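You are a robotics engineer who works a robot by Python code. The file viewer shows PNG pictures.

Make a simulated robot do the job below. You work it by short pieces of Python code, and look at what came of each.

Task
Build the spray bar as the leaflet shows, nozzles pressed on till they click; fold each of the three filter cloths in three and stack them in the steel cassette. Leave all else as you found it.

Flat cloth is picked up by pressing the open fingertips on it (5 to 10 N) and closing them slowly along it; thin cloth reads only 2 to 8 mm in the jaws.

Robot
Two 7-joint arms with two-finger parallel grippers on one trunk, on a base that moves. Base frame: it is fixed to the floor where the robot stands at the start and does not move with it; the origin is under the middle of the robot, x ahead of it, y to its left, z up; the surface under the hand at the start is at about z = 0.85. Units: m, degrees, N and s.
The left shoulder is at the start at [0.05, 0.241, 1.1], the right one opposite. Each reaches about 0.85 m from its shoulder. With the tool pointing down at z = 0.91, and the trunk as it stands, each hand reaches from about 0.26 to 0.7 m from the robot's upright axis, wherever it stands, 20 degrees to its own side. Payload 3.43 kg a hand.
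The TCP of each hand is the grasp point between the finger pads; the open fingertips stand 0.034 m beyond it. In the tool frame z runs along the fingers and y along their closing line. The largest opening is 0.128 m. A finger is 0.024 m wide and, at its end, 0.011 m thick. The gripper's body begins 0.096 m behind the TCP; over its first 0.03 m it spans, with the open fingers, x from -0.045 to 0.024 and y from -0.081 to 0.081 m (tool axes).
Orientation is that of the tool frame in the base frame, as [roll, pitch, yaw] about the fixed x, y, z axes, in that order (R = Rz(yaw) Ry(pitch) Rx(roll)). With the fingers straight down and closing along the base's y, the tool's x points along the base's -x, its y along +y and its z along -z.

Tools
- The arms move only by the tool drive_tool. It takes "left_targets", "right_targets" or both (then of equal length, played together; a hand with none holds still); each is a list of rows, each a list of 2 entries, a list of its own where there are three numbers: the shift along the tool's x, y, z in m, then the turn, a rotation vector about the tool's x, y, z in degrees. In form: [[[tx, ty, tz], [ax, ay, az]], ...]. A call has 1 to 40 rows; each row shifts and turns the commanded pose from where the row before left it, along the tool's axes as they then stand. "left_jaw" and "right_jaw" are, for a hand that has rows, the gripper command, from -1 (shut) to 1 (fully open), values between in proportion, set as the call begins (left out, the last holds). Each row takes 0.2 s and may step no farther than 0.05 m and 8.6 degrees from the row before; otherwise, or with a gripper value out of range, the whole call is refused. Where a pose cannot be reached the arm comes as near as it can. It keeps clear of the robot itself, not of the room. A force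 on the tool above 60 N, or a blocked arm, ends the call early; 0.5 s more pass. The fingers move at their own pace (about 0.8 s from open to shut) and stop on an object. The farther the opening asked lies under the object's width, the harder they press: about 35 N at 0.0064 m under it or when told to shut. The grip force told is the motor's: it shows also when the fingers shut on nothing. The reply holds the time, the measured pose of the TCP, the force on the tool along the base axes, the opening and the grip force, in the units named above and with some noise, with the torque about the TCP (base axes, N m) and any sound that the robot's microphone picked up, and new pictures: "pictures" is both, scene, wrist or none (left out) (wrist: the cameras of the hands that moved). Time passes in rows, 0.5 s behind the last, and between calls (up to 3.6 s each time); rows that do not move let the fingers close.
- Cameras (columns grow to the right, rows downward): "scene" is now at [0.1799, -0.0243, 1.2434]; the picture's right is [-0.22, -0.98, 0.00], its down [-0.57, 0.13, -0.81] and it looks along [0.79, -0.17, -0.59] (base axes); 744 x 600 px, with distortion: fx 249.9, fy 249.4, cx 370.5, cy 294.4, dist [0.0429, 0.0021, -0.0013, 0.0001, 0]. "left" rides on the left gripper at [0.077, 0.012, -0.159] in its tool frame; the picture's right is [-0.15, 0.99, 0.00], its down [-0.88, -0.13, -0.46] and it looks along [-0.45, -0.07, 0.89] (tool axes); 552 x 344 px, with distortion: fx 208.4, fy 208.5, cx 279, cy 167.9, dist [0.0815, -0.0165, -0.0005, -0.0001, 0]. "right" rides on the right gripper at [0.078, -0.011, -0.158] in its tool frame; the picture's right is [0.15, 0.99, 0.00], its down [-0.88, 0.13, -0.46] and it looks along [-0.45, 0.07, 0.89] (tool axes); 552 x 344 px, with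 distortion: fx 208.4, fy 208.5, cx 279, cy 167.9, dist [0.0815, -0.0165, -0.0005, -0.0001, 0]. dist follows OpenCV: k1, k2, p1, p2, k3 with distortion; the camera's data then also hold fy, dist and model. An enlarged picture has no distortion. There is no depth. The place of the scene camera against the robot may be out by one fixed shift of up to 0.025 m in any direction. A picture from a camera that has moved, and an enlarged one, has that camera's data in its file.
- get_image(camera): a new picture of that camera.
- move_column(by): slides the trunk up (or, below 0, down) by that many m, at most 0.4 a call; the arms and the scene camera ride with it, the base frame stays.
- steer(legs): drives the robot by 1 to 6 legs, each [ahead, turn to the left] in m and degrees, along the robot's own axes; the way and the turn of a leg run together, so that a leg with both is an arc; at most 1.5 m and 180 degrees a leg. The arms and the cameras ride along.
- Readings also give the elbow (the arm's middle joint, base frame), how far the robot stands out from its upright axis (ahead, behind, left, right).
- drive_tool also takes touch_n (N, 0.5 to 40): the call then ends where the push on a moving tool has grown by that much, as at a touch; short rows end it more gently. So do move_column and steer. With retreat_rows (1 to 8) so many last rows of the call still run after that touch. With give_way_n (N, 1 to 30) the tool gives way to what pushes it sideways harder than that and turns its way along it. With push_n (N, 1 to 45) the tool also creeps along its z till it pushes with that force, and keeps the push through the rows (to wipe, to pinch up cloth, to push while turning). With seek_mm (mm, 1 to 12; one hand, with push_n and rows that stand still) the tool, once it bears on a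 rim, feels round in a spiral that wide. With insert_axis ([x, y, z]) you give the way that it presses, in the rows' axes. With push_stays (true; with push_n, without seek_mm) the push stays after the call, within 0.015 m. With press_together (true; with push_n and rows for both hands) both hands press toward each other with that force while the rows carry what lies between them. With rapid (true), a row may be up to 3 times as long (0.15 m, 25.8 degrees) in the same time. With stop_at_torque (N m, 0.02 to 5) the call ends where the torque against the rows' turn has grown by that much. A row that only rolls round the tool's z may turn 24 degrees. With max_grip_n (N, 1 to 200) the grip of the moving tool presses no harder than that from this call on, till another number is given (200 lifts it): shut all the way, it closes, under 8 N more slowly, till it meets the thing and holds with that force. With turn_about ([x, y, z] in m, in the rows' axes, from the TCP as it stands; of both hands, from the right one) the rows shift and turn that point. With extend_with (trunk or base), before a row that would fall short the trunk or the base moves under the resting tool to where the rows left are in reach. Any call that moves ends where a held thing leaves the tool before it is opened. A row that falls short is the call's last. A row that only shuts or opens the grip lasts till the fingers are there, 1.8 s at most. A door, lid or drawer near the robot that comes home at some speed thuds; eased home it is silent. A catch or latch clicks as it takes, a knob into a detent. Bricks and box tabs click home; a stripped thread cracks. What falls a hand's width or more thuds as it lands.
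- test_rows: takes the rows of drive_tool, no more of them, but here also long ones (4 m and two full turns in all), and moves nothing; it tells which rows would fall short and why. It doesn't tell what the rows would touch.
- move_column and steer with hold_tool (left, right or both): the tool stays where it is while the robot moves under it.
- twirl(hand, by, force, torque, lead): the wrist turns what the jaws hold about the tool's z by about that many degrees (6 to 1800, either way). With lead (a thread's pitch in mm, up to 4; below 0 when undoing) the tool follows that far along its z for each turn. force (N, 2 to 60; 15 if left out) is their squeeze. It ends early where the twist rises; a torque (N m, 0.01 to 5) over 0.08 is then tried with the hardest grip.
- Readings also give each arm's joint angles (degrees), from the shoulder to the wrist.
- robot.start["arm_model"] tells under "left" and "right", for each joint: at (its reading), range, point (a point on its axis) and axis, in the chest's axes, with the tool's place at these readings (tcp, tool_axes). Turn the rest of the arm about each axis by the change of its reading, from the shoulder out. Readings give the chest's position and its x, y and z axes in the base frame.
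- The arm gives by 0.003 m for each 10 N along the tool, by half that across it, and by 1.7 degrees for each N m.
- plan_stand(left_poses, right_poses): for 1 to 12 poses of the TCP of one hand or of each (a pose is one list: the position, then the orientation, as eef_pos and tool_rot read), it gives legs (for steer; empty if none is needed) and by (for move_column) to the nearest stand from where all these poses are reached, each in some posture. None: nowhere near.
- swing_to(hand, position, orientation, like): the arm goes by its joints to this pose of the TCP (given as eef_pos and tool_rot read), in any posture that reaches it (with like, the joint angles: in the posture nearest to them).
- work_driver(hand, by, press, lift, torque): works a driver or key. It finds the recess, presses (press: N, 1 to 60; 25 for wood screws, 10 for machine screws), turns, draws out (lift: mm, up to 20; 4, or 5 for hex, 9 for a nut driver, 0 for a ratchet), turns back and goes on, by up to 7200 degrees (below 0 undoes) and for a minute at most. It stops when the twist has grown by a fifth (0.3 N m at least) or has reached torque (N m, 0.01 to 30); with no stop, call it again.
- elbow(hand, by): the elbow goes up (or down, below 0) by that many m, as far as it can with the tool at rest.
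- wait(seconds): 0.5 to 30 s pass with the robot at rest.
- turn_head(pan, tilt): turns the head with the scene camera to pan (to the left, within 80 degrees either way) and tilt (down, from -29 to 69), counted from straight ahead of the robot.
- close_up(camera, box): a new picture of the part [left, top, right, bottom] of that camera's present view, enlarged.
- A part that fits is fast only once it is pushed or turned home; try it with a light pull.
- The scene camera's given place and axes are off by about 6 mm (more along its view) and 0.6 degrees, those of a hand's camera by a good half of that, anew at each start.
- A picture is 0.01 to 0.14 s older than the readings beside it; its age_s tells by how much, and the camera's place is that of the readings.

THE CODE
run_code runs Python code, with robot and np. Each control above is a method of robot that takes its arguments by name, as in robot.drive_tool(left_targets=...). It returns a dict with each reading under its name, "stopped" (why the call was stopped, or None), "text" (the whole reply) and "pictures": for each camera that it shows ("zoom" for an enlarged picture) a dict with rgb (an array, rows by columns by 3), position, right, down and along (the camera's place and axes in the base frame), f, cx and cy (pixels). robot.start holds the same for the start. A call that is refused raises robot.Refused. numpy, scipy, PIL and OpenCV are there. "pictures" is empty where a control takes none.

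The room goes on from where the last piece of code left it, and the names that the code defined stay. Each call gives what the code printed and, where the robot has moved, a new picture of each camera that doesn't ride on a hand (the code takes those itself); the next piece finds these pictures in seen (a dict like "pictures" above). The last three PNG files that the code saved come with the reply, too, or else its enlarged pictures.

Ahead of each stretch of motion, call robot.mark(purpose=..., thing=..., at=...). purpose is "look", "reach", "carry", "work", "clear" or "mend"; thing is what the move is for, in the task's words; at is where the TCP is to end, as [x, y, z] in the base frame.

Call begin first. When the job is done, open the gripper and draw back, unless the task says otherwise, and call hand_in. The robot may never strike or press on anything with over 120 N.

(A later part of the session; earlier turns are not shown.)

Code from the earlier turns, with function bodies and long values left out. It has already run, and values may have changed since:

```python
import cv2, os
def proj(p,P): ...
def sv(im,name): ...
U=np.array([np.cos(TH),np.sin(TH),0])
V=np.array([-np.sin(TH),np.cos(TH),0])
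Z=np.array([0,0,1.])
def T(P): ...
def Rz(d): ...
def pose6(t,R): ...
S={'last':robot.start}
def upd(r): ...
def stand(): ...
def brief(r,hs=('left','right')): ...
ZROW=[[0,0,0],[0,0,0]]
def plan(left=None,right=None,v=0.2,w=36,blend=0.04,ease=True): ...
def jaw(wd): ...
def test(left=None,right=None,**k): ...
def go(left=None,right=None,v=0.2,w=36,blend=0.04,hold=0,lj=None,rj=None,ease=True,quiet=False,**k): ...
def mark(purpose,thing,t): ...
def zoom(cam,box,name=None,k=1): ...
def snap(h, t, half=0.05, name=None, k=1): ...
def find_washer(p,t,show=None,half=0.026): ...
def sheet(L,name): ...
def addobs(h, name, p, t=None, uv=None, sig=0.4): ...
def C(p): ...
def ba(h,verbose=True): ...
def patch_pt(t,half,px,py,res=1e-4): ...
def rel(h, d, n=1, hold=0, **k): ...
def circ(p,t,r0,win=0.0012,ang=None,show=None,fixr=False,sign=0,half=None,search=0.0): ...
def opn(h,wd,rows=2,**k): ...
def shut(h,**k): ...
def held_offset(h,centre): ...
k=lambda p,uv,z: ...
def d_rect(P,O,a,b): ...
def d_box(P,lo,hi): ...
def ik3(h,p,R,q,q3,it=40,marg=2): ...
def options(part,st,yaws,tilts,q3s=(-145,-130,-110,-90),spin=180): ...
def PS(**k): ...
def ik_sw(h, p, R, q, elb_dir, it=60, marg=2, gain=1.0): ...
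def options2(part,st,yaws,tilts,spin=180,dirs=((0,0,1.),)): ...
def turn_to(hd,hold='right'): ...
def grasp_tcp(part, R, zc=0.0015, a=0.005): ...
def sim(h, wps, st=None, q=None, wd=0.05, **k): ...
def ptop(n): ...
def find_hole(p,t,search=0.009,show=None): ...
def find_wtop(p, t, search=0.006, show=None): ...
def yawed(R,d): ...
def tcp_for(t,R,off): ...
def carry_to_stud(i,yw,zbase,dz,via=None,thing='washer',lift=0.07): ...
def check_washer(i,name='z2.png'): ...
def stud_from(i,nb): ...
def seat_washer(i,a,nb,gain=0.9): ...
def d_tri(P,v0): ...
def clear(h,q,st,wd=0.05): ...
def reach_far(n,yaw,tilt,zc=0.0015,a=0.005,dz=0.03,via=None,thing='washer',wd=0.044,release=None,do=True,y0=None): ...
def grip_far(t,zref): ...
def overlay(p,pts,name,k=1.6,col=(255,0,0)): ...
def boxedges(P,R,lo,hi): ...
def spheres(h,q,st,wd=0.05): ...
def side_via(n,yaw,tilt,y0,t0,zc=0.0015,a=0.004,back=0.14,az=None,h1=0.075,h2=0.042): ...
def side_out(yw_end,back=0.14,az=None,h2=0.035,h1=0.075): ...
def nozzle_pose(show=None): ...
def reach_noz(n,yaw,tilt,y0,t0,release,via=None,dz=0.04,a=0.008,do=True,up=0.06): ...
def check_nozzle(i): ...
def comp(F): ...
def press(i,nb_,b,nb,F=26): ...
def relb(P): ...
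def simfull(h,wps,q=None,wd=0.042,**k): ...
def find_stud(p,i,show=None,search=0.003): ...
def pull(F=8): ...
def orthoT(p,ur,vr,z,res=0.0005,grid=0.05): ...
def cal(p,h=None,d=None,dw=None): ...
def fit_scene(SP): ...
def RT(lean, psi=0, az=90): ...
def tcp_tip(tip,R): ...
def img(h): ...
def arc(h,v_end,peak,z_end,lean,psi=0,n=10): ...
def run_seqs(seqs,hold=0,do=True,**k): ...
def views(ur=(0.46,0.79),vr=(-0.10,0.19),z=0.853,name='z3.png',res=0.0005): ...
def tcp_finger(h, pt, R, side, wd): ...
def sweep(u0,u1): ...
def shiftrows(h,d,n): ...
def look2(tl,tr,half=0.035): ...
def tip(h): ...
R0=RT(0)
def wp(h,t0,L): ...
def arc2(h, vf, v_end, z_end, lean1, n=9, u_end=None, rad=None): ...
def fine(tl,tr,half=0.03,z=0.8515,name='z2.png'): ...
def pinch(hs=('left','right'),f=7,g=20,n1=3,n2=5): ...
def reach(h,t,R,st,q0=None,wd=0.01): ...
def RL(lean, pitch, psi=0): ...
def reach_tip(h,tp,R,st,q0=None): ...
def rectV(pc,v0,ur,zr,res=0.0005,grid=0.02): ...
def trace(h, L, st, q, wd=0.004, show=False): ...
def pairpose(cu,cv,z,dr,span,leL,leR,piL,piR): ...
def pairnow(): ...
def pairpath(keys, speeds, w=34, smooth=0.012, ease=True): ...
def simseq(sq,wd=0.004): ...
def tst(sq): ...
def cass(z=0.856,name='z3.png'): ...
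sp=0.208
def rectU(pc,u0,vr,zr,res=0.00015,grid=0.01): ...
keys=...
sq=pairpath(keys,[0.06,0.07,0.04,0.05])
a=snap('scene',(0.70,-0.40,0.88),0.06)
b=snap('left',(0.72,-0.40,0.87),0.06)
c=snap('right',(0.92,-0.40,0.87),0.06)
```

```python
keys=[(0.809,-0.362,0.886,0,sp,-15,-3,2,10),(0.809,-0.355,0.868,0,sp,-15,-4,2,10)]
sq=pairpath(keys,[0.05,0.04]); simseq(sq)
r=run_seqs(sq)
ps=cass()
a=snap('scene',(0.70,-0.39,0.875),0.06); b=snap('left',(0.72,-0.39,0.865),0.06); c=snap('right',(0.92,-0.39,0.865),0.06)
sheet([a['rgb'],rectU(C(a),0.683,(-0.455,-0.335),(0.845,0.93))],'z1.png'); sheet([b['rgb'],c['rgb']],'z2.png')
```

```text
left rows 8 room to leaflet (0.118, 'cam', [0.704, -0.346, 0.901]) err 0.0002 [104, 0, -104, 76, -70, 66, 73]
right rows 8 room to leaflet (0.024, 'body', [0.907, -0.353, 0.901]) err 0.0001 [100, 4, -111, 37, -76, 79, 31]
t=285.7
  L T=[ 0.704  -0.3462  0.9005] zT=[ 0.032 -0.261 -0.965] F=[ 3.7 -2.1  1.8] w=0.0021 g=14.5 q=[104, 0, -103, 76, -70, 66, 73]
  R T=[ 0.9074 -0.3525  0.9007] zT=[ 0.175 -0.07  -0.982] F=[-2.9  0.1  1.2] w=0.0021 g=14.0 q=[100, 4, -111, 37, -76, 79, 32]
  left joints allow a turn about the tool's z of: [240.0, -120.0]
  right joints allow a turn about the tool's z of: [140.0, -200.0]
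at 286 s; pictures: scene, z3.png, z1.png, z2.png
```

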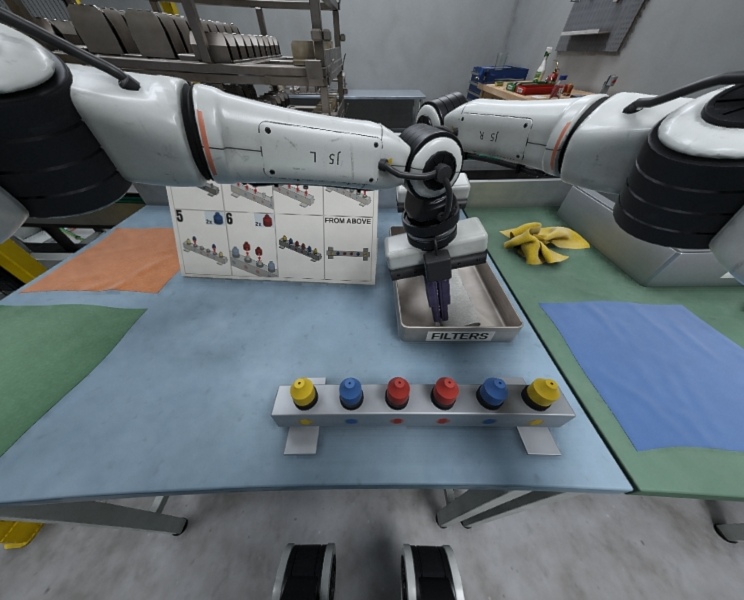

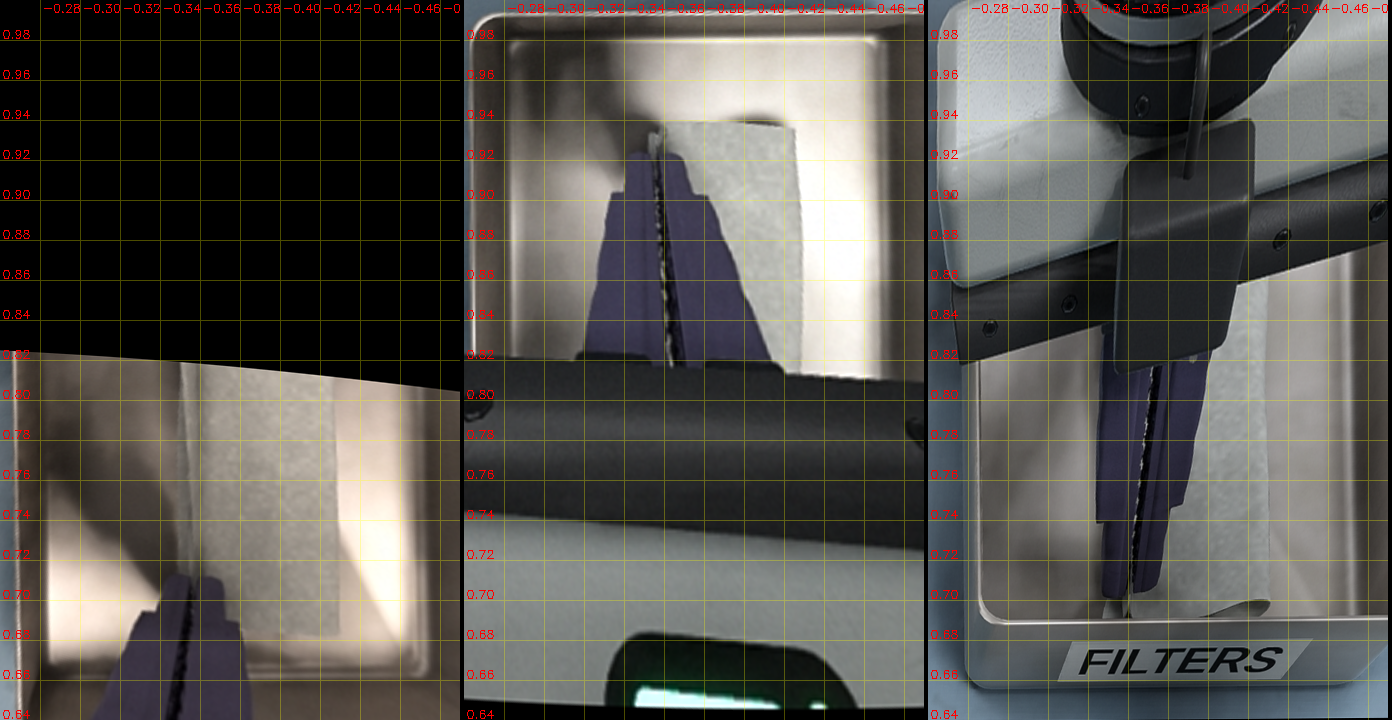

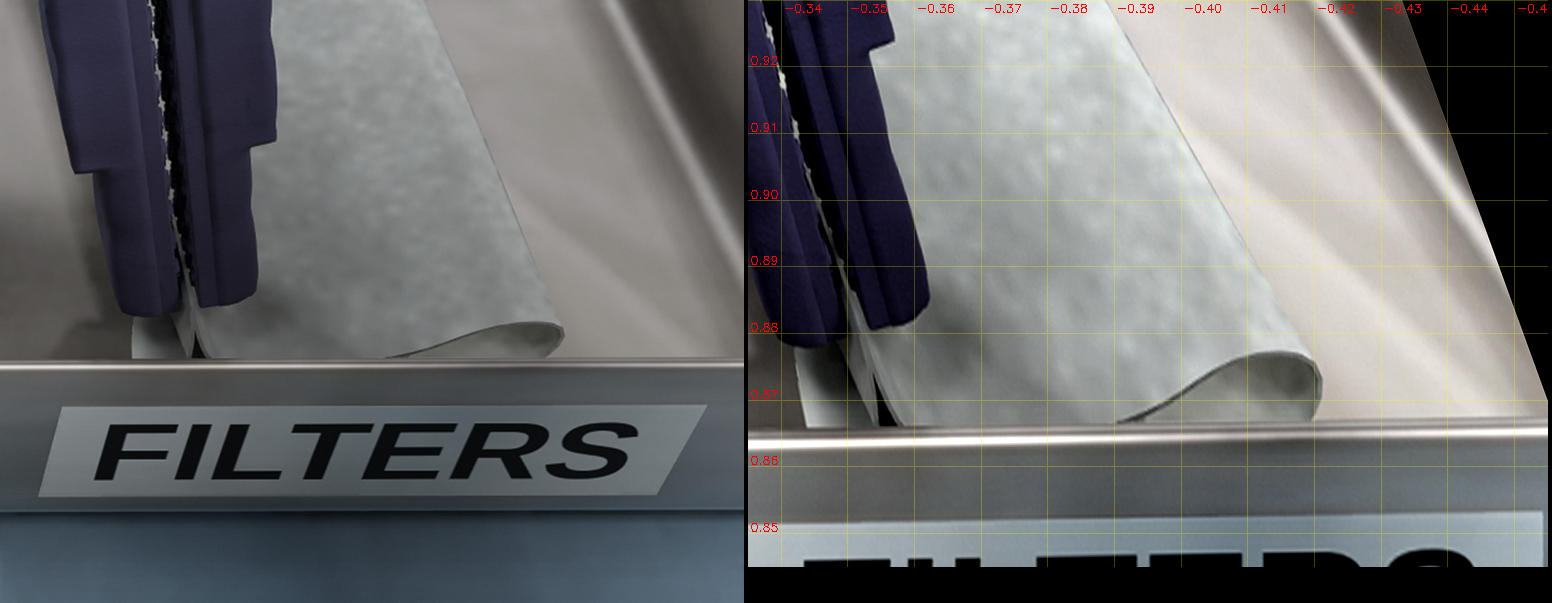

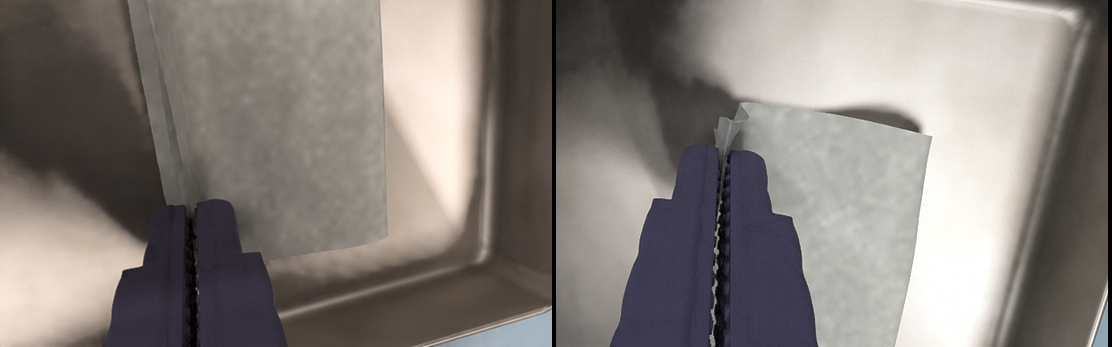

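```python
qL1=[121,7,-123,87,-55,67,14]; qR1=[107,18,-114,61,-67,82,88]
for st in [(0.2415,-0.225,hd,1.10) for hd in (62,66,70,74)]+[(0.243,-0.15,60,1.10),(0.243,-0.10,50,1.10)]:
    o=[]
    for h,u,q0 in (('left',0.512,qL1),('right',0.718,qR1)):
        for z in (0.886,1.0,1.14):
            q,e,d,c=reach(h,(u,0.283,z),R0,st,q0); o.append('%s %.3f/%.3f/q2=%d/q6=%d/q7=%d'%(h[0],e,d,q[1],q[5],q[6]))
    print(st,o)
print(PS(left_poses=[pose6((0.512,0.283,0.886),R0)],right_poses=[pose6((0.718,0.283,0.886),R0)]))
p=C(zoom('scene',[0,215,200,460],'z1.png')); sv(orthoT(p,(0.46,1.06),(0.16,0.48),0.852,0.0008,0.02)[0],'z2.png')
```

```text
(0.2415, -0.225, 62, 1.1) ['l 0.000/0.579/q2=-5/q6=78/q7=-18', 'l 0.000/0.594/q2=-8/q6=92/q7=-23', 'l 0.031/0.611/q2=-21/q6=113/q7=-39', 'r 0.010/0.611/q2=-2/q6=88/q7=70', 'r 0.022/0.611/q2=0/q6=96/q7=73', 'r 0.057/0.611/q2=-3/q6=107/q7=69']
(0.2415, -0.225, 66, 1.1) ['l 0.000/0.595/q2=-14/q6=82/q7=-23', 'l 0.000/0.610/q2=-21/q6=98/q7=-31', 'l 0.039/0.605/q2=-13/q6=106/q7=-25', 'r 0.000/0.608/q2=7/q6=87/q7=75', 'r 0.009/0.611/q2=2/q6=99/q7=70', 'r 0.048/0.605/q2=10/q6=105/q7=79']
(0.2415, -0.225, 70, 1.1) ['l 0.004/0.607/q2=-21/q6=91/q7=-27', 'l 0.014/0.608/q2=-21/q6=99/q7=-28', 'l 0.046/0.610/q2=-21/q6=106/q7=-31', 'r 0.000/0.592/q2=19/q6=84/q7=83', 'r 0.000/0.607/q2=12/q6=98/q7=77', 'r 0.035/0.606/q2=13/q6=107/q7=78']
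(0.2415, -0.225, 74, 1.1) ['l 0.019/0.602/q2=-21/q6=88/q7=-25', 'l 0.028/0.604/q2=-21/q6=95/q7=-26', 'l 0.058/0.608/q2=-21/q6=102/q7=-29', 'r 0.000/0.575/q2=28/q6=82/q7=88', 'r 0.000/0.591/q2=24/q6=95/q7=83', 'r 0.054/0.611/q2=4/q6=113/q7=64']
(0.243, -0.15, 60, 1.1) ['l 0.000/0.527/q2=-1/q6=71/q7=-2', 'l 0.000/0.544/q2=-1/q6=84/q7=-6', 'l 0.000/0.595/q2=-8/q6=111/q7=-12', 'r 0.000/0.565/q2=18/q6=81/q7=89', 'r 0.000/0.580/q2=15/q6=93/q7=85', 'r 0.013/0.611/q2=1/q6=112/q7=70']
(0.243, -0.1, 50, 1.1) ['l 0.000/0.463/q2=9/q6=64/q7=12', 'l 0.000/0.482/q2=11/q6=78/q7=8', 'l 0.000/0.538/q2=6/q6=98/q7=0', 'r 0.000/0.563/q2=11/q6=81/q7=87', 'r 0.000/0.579/q2=8/q6=93/q7=83', 'r 0.012/0.611/q2=-6/q6=112/q7=68']
((0.166, 0.298, 14.7), 0.0)
at 286 s; pictures: scene, z1.png, z2.png
```

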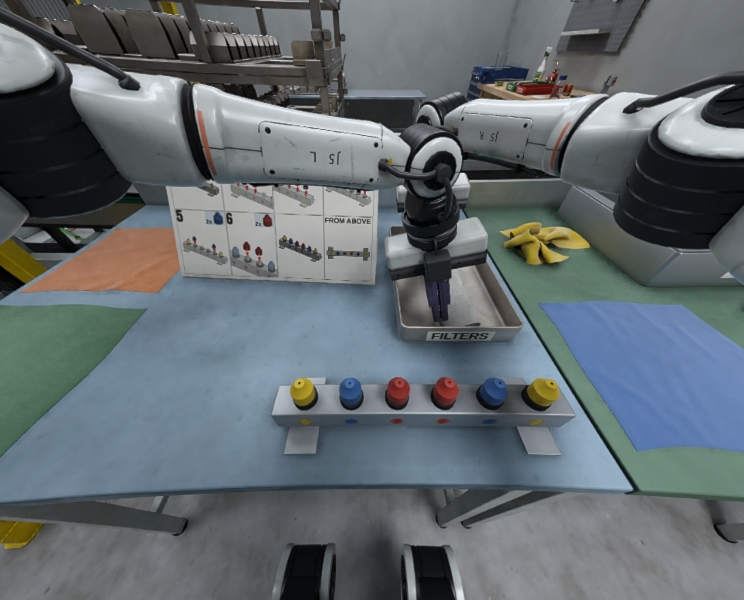

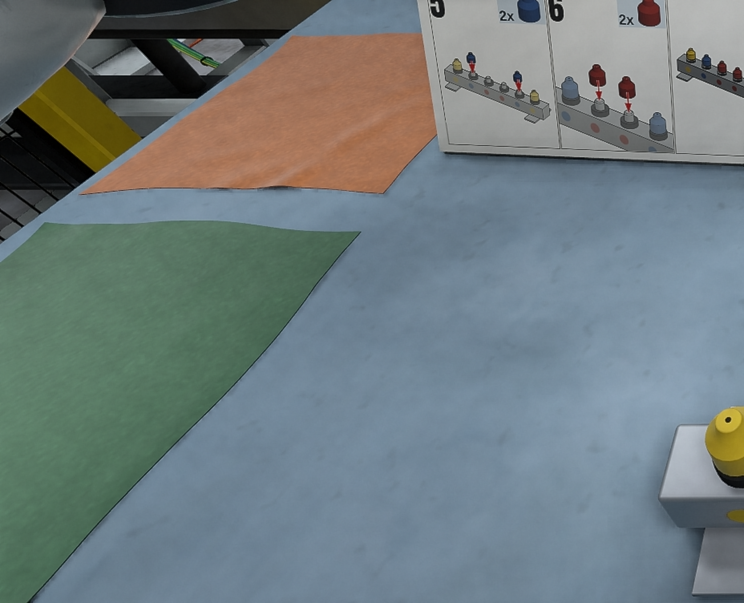

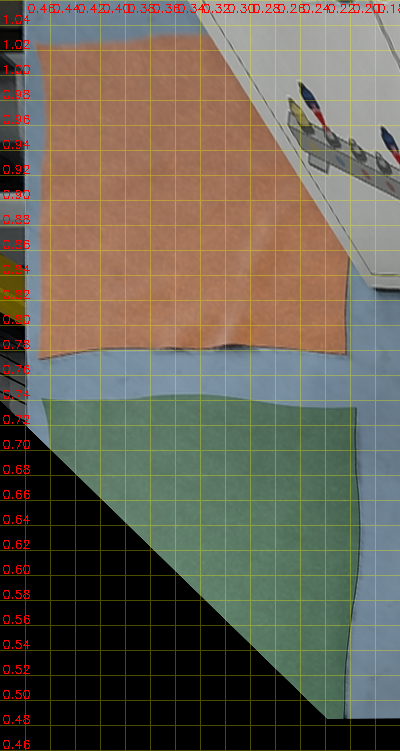

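```python
tl,tr=tip('left'),tip('right')
RY=lambda yaw,le=0,pi=0: Rz(yaw)@RL(le,pi)
def W(t,R,bl=None): return (tcp_tip(t,R),R) if bl is None else (tcp_tip(t,R),R,bl)
L_=[W(tl+[0,0.010,0.012],RL(-13,2),0.008),W(tl+[0,0.02,0.06],RL(-8,2),0.03),W((0.69,-0.265,1.0),RY(-45))]
R_=[W(tr+[0,0.008,0.012],RL(-1,10),0.008),W(tr+[-0.01,-0.005,0.06],RL(2,9),0.03),W((0.765,-0.455,1.0),RY(-45))]
rr=test(L_,R_,v=0.16); sim('right',R_,wd=0.02,v=0.16)
sq=plan(L_,R_,v=0.16); simseq(sq,0.02)
if 'every row' in rr['text']:
    mark('clear','white filter cloth',R_[-1][0])
    r=upd(robot.drive_tool(left_targets=[ZROW],right_targets=[ZROW],left_jaw=jaw(0.018),right_jaw=jaw(0.018)))
    r=go(left=L_,right=R_,v=0.16)
    ps=cass()
```

```text
every row is in reach
rows 10 least room (-0.013, 'cass', 'finger', [0.907, -0.348, 0.915], 0.0) end q [122, 34, -111, 76, -64, 95, 83] err 0.0002
left rows 10 room to leaflet (0.123, 'cam', [0.704, -0.338, 0.914]) err 0.0001 [116, 3, -94, 73, -65, 95, 25]
right rows 10 room to leaflet (0.026, 'body', [0.907, -0.348, 0.915]) err 0.0002 [122, 34, -111, 76, -64, 95, 83]
t=288.9
  L T=[ 0.6907 -0.2648  1.0335] zT=[ 0.  0. -1.] F=[ 0.9 -0.6  0.6] w=0.0180 g=0.0 q=[115, 3, -94, 73, -65, 95, 26]
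  R T=[ 0.7653 -0.4558  1.0353] zT=[ 0.001 -0.004 -1.   ] F=[ 1.4 -0.3  0.4] w=0.0180 g=0.1 q=[122, 34, -111, 76, -64, 95, 83]
  left joints allow a turn about the tool's z of: [200.0, -170.0]
  right joints allow a turn about the tool's z of: [100.0, -260.0]
at 289 s; pictures: scene, z3.png, z2.png, z1.png
```

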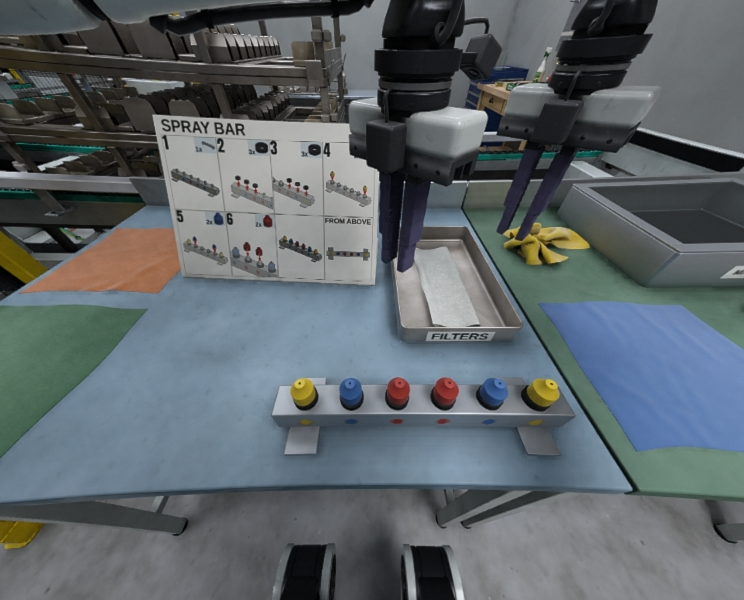

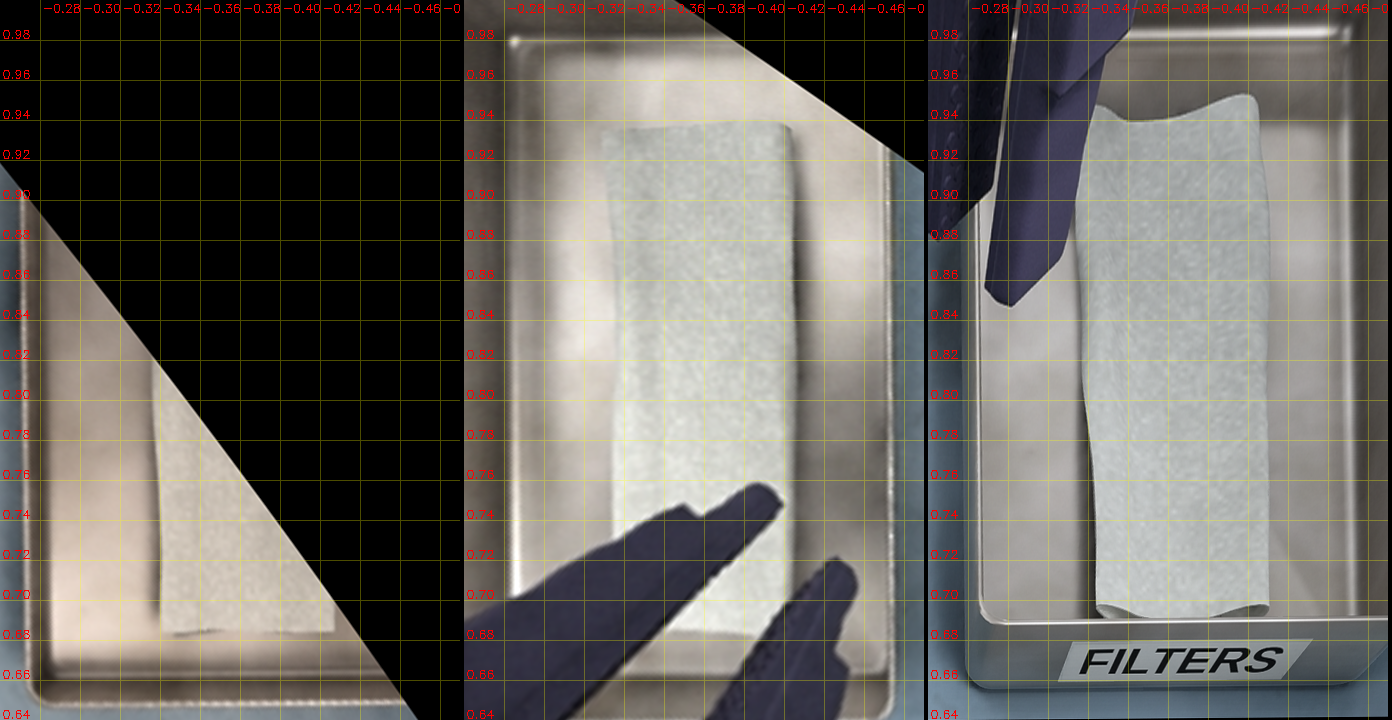

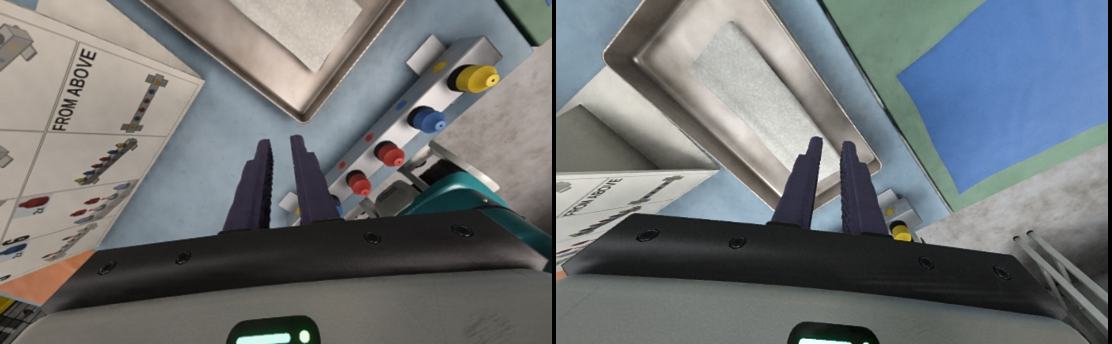

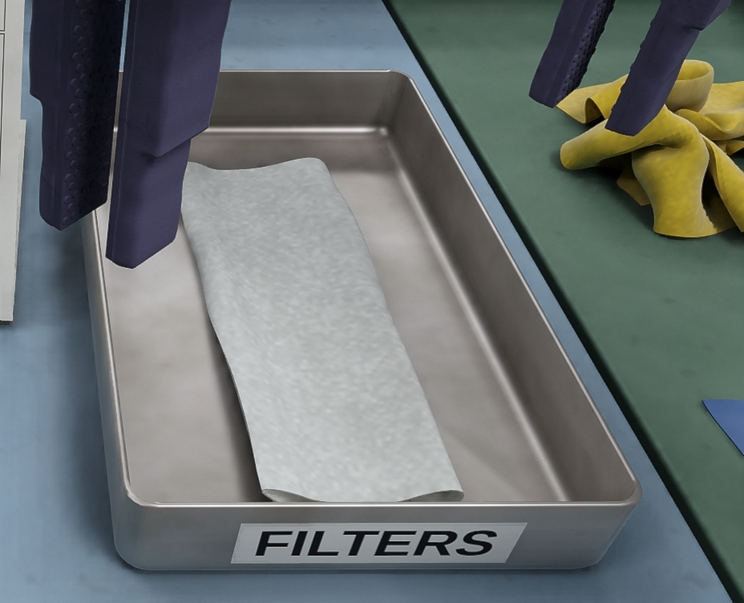

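```python
def turnroom(hd1,st=None):
    st=st or stand(); w=(9,)
    for hd in np.linspace(st[2],hd1,25):
        for h in ('left','right'):
            w=min(w,clear(h,np.array(S['last'][h+'_joint angles'],float),(st[0],st[1],hd,st[3]),0.02)+(h,round(hd)))
    return w
print(turnroom(68))
for hd in (66,68,70):
  st=(0.2415,-0.225,hd,1.10); o=[]
  for h,u,q0,pi in (('left',0.512,qL1,5),('right',0.718,qR1,7)):
    for v,z in ((0.28,0.852),(0.275,0.88),(0.22,0.97)):
        q,e,d,c=reach_tip(h,(u,v,z),RL(0,pi),st,q0); o.append('%s %.3f/%.3f/q2=%d/%s'%(h[0],e,d,q[1],c[0]))
  print(hd,o)
```

```text
(0.057, 'leaflet', 'finger', 'right', 20)
66 ['l 0.000/0.575/q2=-6/0.298', 'l 0.000/0.574/q2=-6/0.31', 'l 0.000/0.556/q2=-5/0.326', 'r 0.000/0.594/q2=11/0.123', 'r 0.000/0.590/q2=12/0.125', 'r 0.000/0.555/q2=23/0.146']
68 ['l 0.000/0.583/q2=-10/0.298', 'l 0.000/0.582/q2=-10/0.31', 'l 0.000/0.564/q2=-8/0.326', 'r 0.000/0.585/q2=16/0.123', 'r 0.000/0.582/q2=17/0.125', 'r 0.000/0.546/q2=27/0.146']
70 ['l 0.000/0.591/q2=-14/0.298', 'l 0.000/0.590/q2=-14/0.31', 'l 0.000/0.572/q2=-12/0.326', 'r 0.000/0.577/q2=20/0.123', 'r 0.000/0.574/q2=21/0.125', 'r 0.000/0.538/q2=30/0.146']
at 289 s; pictures: none, as the robot has not moved
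```

```python
mark('reach','green filter cloth',(0.512,0.28,0.886))
r=turn_to(68.3,hold=None); brief(r)
p=C(snap('scene',(0.62,0.32,0.852),0.17,'z1.png'))
sheet([orthoT(x,(0.46,0.80),(0.16,0.48),0.852,0.0006,0.02)[0] for x in (p,C(img('left')),C(img('right')))],'z2.png')
```

```text
t=292.3
  R T=[0.6457 0.1804 1.0355] zT=[ 0.005 -0.002 -1.   ] F=[0.5 0.6 0.2] w=0.0180 g=0.2 q=[122, 34, -111, 76, -64, 95, 83]
  stand [ 0.2416 -0.225  68.5     1.1019] took 3.4 [0.61, 0.28, 0.3, 0.47]
t=292.3
  L T=[0.4412 0.1797 1.0336] zT=[-0.001 -0.002 -1.   ] F=[0.8 0.6 1.1] w=0.0180 g=0.0 q=[115, 3, -94, 73, -65, 95, 26]
  R T=[0.6457 0.1804 1.0355] zT=[ 0.005 -0.002 -1.   ] F=[0.5 0.6 0.2] w=0.0180 g=0.2 q=[122, 34, -111, 76, -64, 95, 83]
at 292 s; pictures: scene, z1.png, z2.png
```

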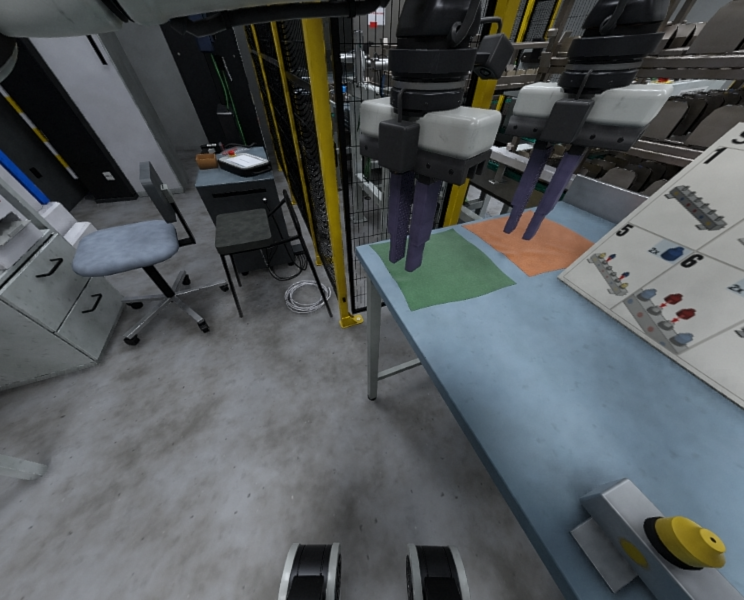

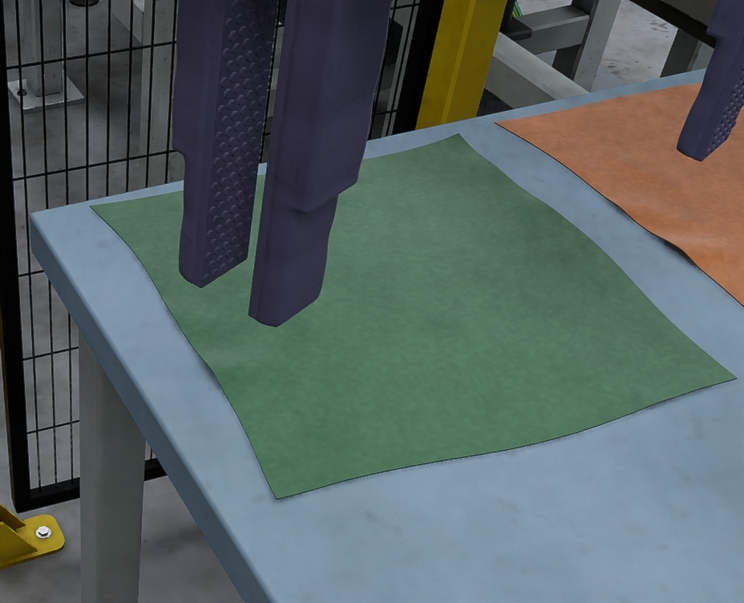

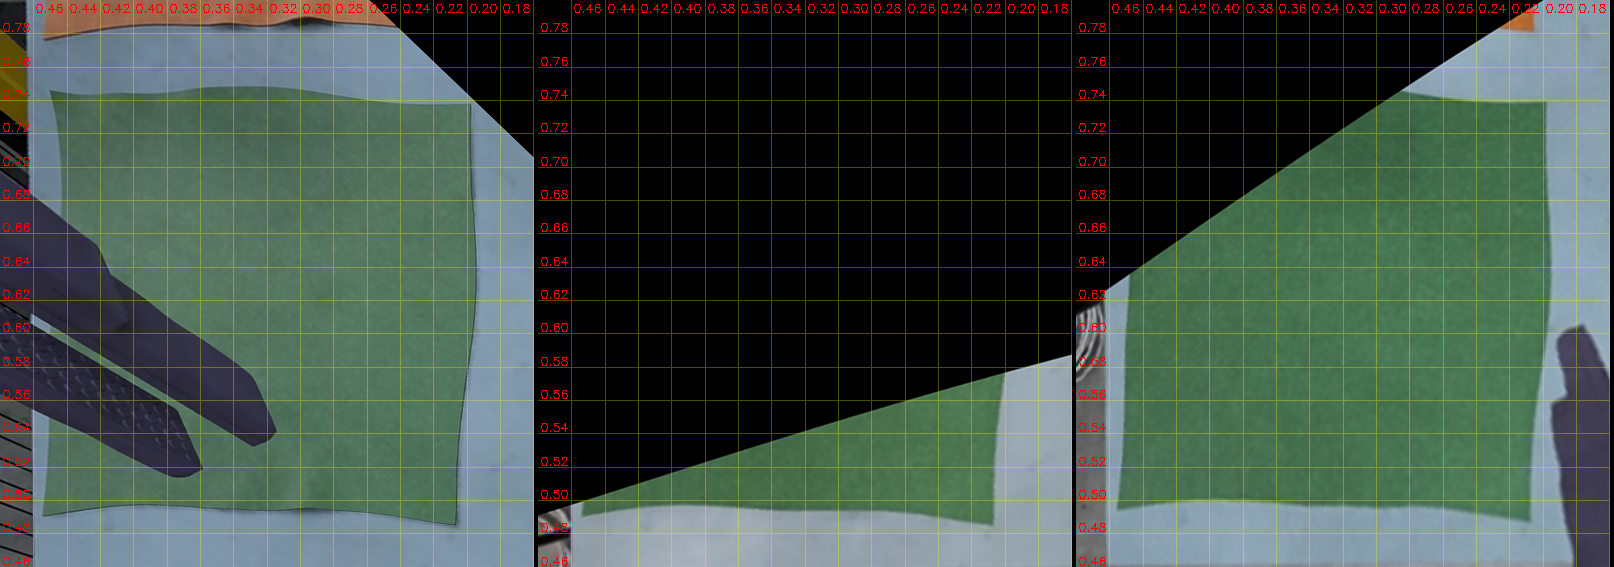

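```python
RLg,RRg=RL(0,4),RL(0,7)
tl=np.array([0.514,0.285,0.8545]); tr=np.array([0.724,0.276,0.855])
L_=[W(tl+[-0.005,-0.01,0.04],RLg,0.03),W(tl,RLg)]; R_=[W(tr+[-0.005,-0.01,0.04],RRg,0.03),W(tr,RRg)]
rr=test(L_,R_,v=0.16)
if 'every row' in rr['text']:
    mark('reach','green filter cloth',L_[-1][0])
    r=go(left=L_,right=R_,v=0.16,lj=0.044,rj=0.044)
    print(tip('left'),tip('right'))
    fine((0.514,0.285),(0.724,0.276),0.04)
```

```text
every row is in reach
t=294.4
  L T=[0.5113 0.2852 0.8879] zT=[ 0.071  0.    -0.997] F=[ 0.  -0.6  0.9] w=0.0441 g=0.1 q=[96, -12, -99, 36, -77, 84, -21]
  R T=[0.7196 0.2764 0.8886] zT=[ 0.122 -0.001 -0.993] F=[ 0.8  0.9 -0.2] w=0.0441 g=0.0 q=[102, 18, -117, 43, -72, 83, 90]
  left joints allow a turn about the tool's z of: [150.0, -190.0]
  right joints allow a turn about the tool's z of: [80.0, -260.0]
[0.5137 0.2852 0.854 ] [0.7238 0.2763 0.8549]
at 294 s; pictures: scene, z2.png
```

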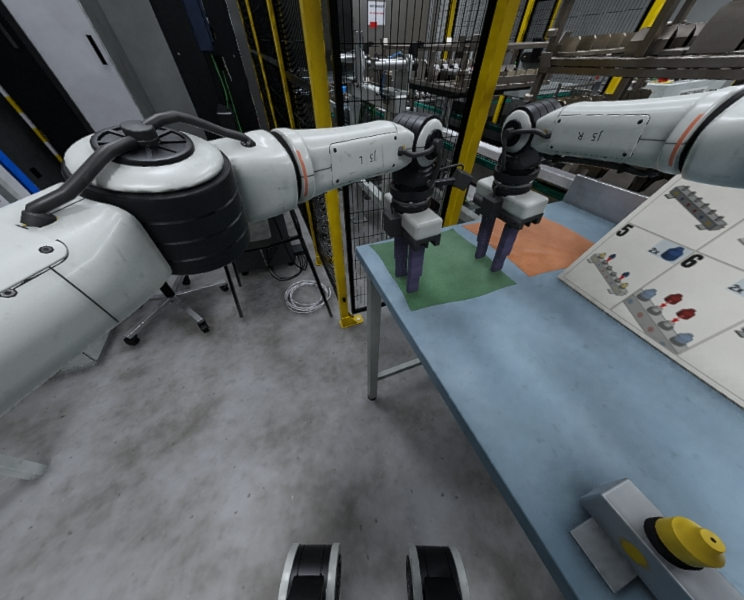

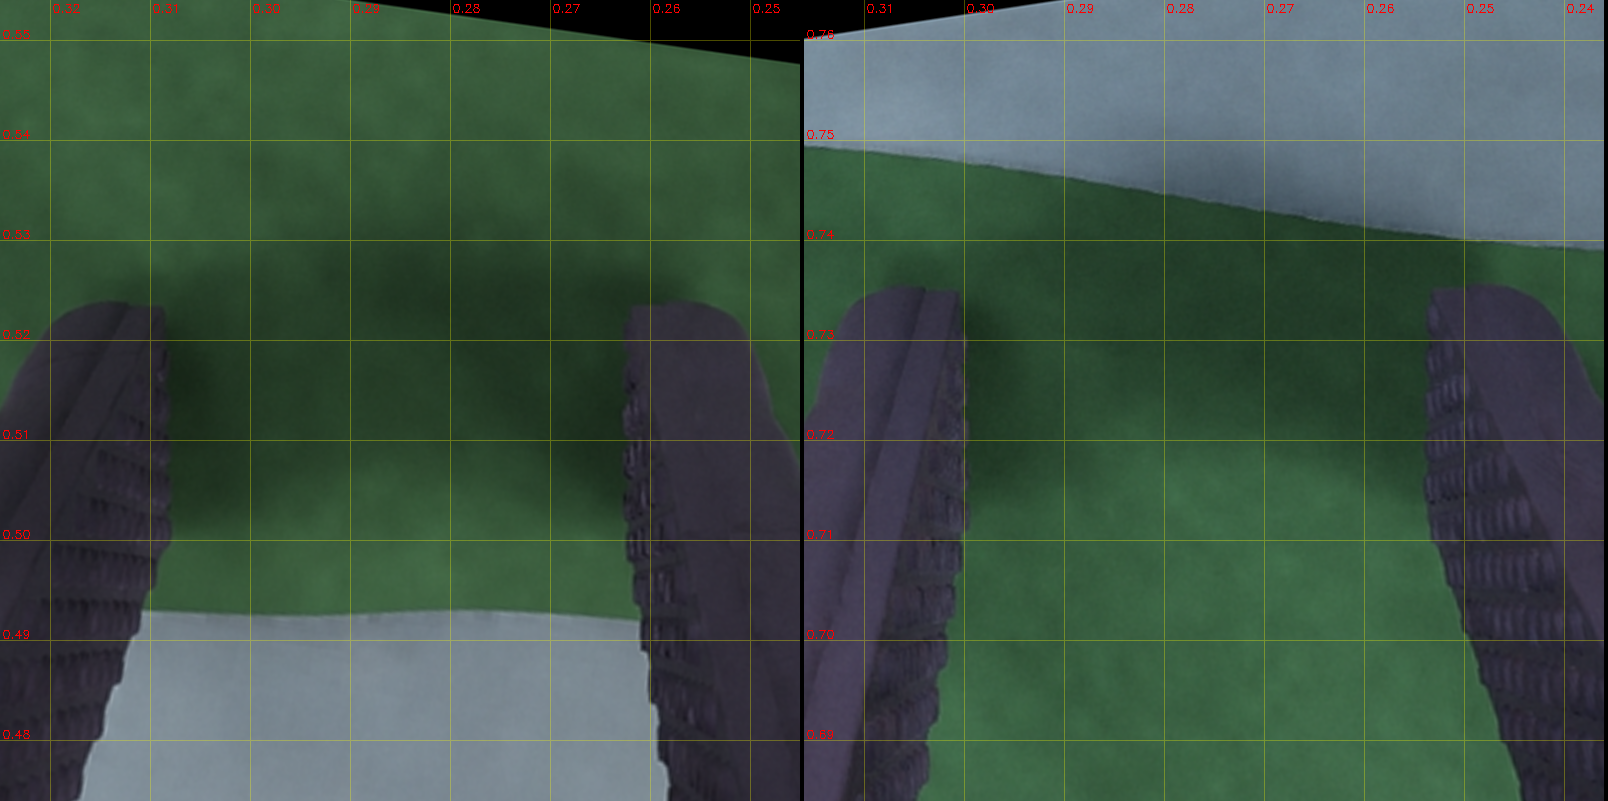

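```python
r=pinch(g=20,n1=3,n2=6)
p=C(snap('scene',(0.62,0.30,0.86),0.15,'z1.png'))
ps=views((0.46,0.79),(0.17,0.47),0.852,'z3.png')
```

```text
t=295.1
  L T=[0.5112 0.2851 0.8864] zT=[ 0.073  0.004 -0.997] F=[0.9 0.1 7.4] w=0.0441 g=0.1 q=[95, -12, -99, 36, -77, 84, -21]
  R T=[0.7199 0.2762 0.8863] zT=[ 0.122  0.002 -0.993] F=[-0.3  1.   6.1] w=0.0441 g=0.0 q=[101, 18, -117, 43, -72, 82, 90]
  left joints allow a turn about the tool's z of: [150.0, -190.0]
  right joints allow a turn about the tool's z of: [80.0, -260.0]
t=298.7
  L T=[0.5113 0.2851 0.8863] zT=[ 0.073 -0.002 -0.997] F=[ 0.1 -0.7  7.4] w=0.0021 g=21.3 q=[95, -12, -99, 35, -77, 85, -22]
  R T=[0.7197 0.2757 0.8863] zT=[ 0.12   0.005 -0.993] F=[1.2 0.7 6.4] w=0.0096 g=20.1 q=[101, 19, -117, 44, -72, 82, 90]
  left joints allow a turn about the tool's z of: [150.0, -190.0]
  right joints allow a turn about the tool's z of: [80.0, -260.0]
at 299 s; pictures: scene, z1.png, z3.png
```

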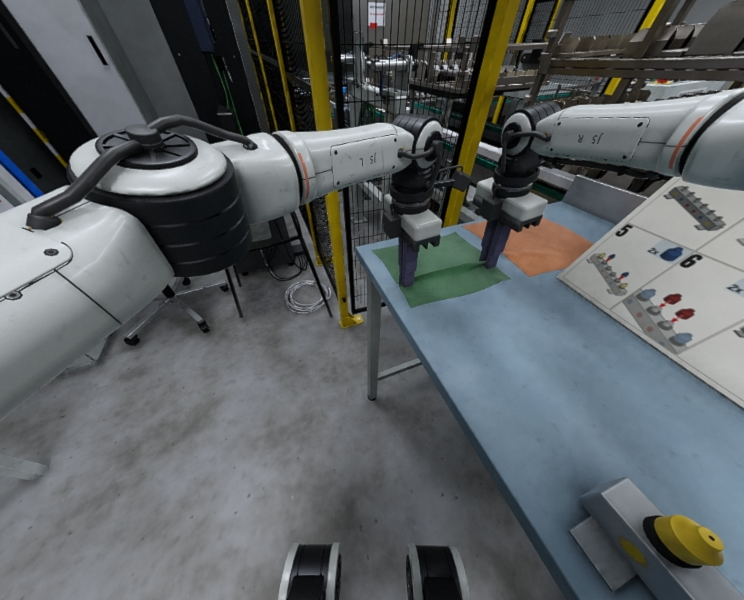

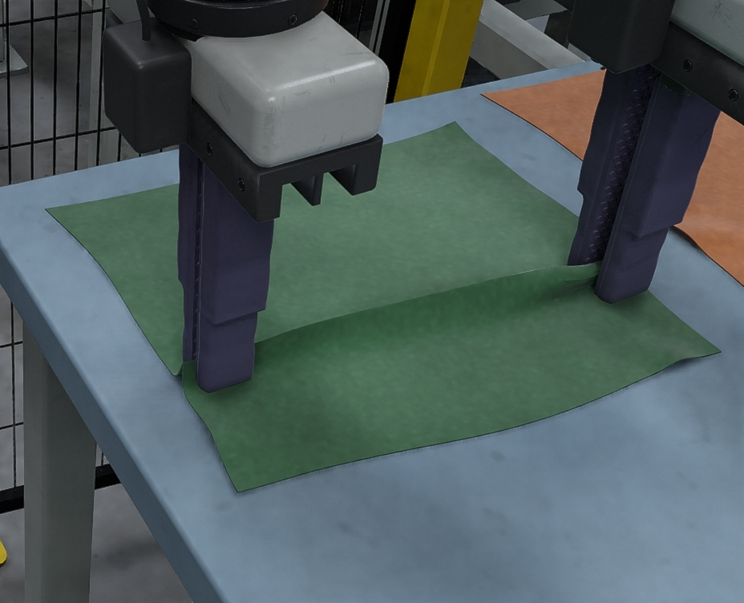

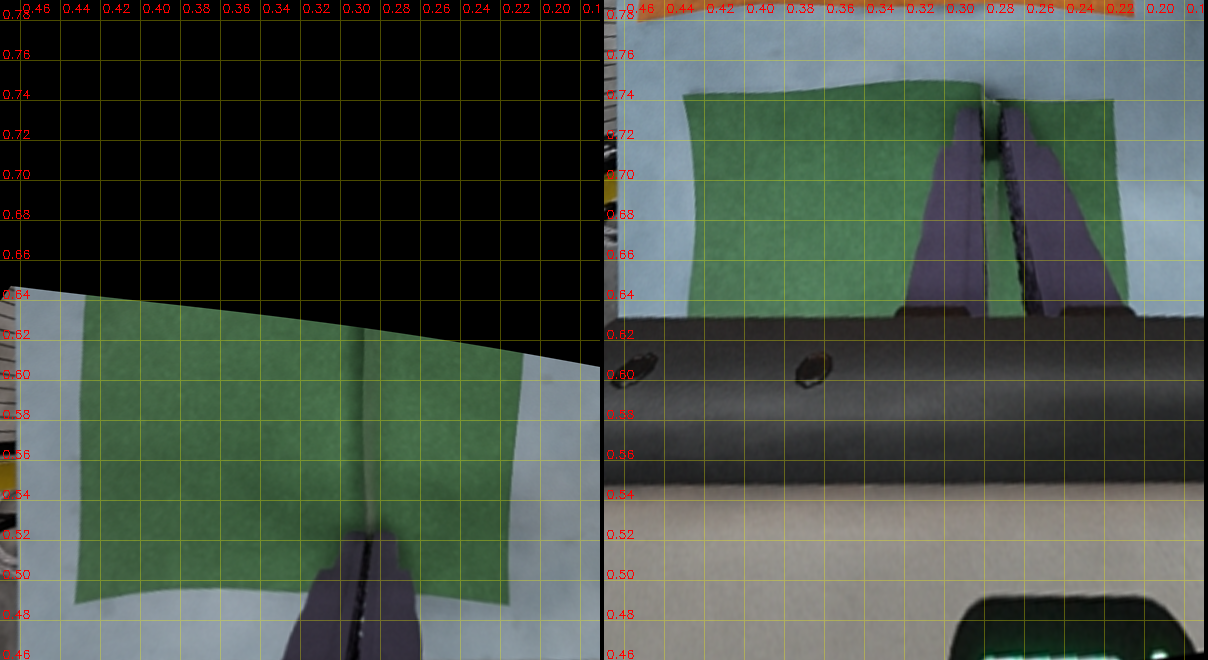

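```python
b=snap('left',(0.514,0.285,0.86),0.025); c=snap('right',(0.73,0.276,0.86),0.025); a=snap('scene',(0.724,0.276,0.862),0.04)
sheet([np.clip(x['rgb'].astype(float)*1.6,0,255).astype(np.uint8) for x in (b,c)],'z2.png'); sv(np.clip(a['rgb'].astype(float)*1.6,0,255).astype(np.uint8),'z1.png')
```

```text
at 299 s; pictures: z2.png, z1.png
```

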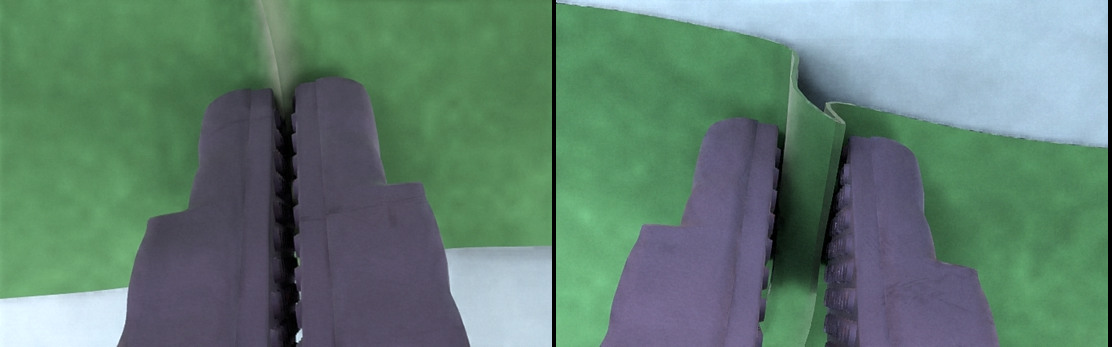

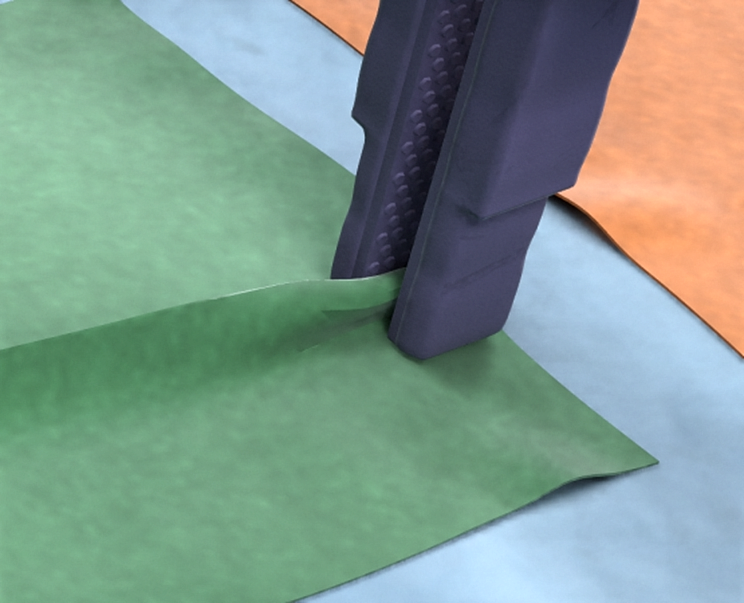

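```python
r=upd(robot.drive_tool(right_targets=[ZROW]*2,right_jaw=-1,max_grip_n=35)); brief(r)
c=snap('right',(0.73,0.276,0.86),0.025); a=snap('scene',(0.724,0.276,0.862),0.04)
sheet([np.clip(x['rgb'].astype(float)*1.6,0,255).astype(np.uint8) for x in (a,c)],'z2.png')
```

```text
t=299.4
  L T=[0.5113 0.2851 0.8863] zT=[ 0.073 -0.002 -0.997] F=[ 0.2 -0.7  7.7] w=0.0021 g=20.9 q=[95, -12, -99, 35, -77, 84, -22]
  R T=[0.7199 0.2756 0.8862] zT=[ 0.117  0.002 -0.993] F=[0.5 0.8 6.4] w=0.0087 g=32.9 q=[101, 18, -117, 43, -72, 82, 90]
  right joints allow a turn about the tool's z of: [80.0, -260.0]
at 299 s; pictures: scene, z2.png
```

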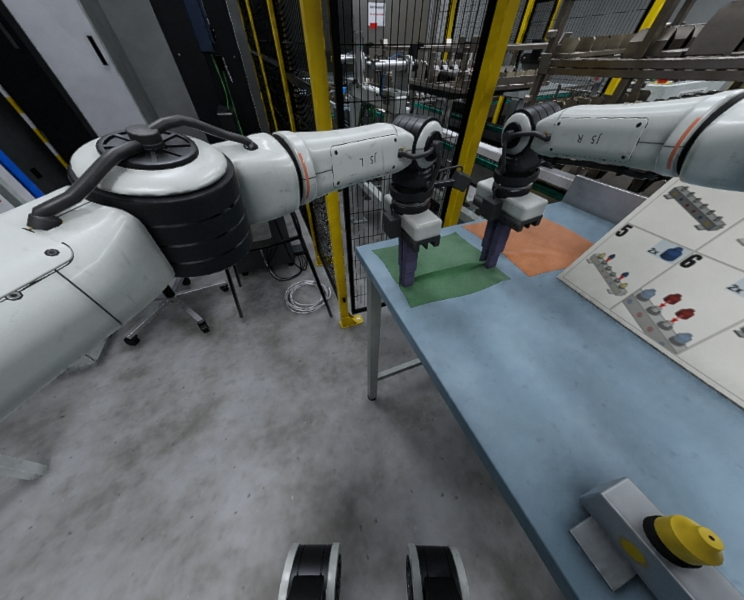

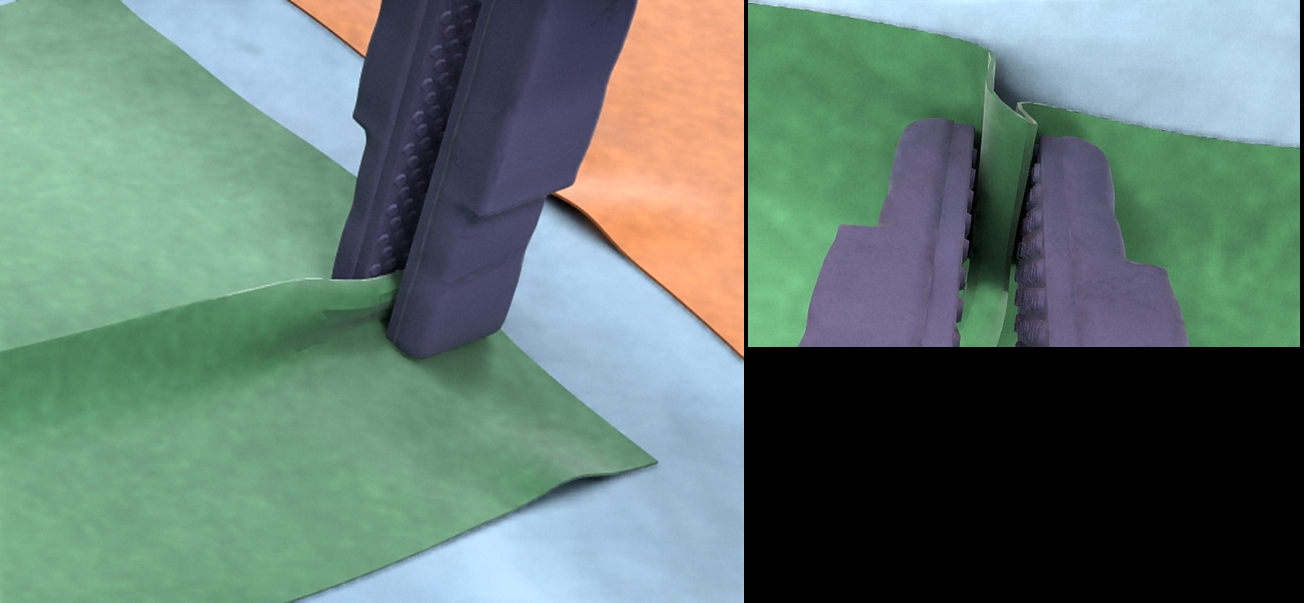

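```python
k0=pairnow(); print(k0.round(4))
sp=k0[4]+0.002
keys=[(0.615,0.262,0.96,k0[3],sp,0,0,4,7),(0.56,0.11,1.112,15,sp,0,0,4,7)]
sq=pairpath(keys,[0.12,0.17]); simseq(sq)
mark('carry','green filter cloth',T(sq['left'][-1][0]))
r=run_seqs(sq)
if r: 
    p=zoom('scene',[300,110,600,370],'z1.png'); sheet([img('left')['rgb'],img('right')['rgb']],'z2.png')
```

```text
[ 0.6188  0.2803  0.8524 -2.5402  0.2103  0.0788  0.3845  4.2005  6.6898]
left rows 13 room to leaflet (0.3, 'cam', [0.511, 0.283, 0.898]) err 0.0002 [127, -3, -83, 71, -57, 102, 27]
right rows 13 room to leaflet (0.119, 'finger', [0.72, 0.274, 0.898]) err 0.0002 [135, 35, -109, 76, -64, 107, 91]
t=302.5
  L T=[0.4565 0.0811 1.1424] zT=[ 0.062  0.018 -0.998] F=[1.3 0.4 0.2] w=0.0021 g=21.5 q=[126, -3, -82, 72, -58, 102, 28]
  R T=[0.6576 0.1371 1.1404] zT=[ 0.125  0.032 -0.992] F=[0.2 1.6 0. ] w=0.0087 g=33.2 q=[134, 35, -109, 77, -65, 106, 92]
  left joints allow a turn about the tool's z of: [200.0, -170.0]
  right joints allow a turn about the tool's z of: [90.0, -260.0]
at 303 s; pictures: scene, z1.png, z2.png
```

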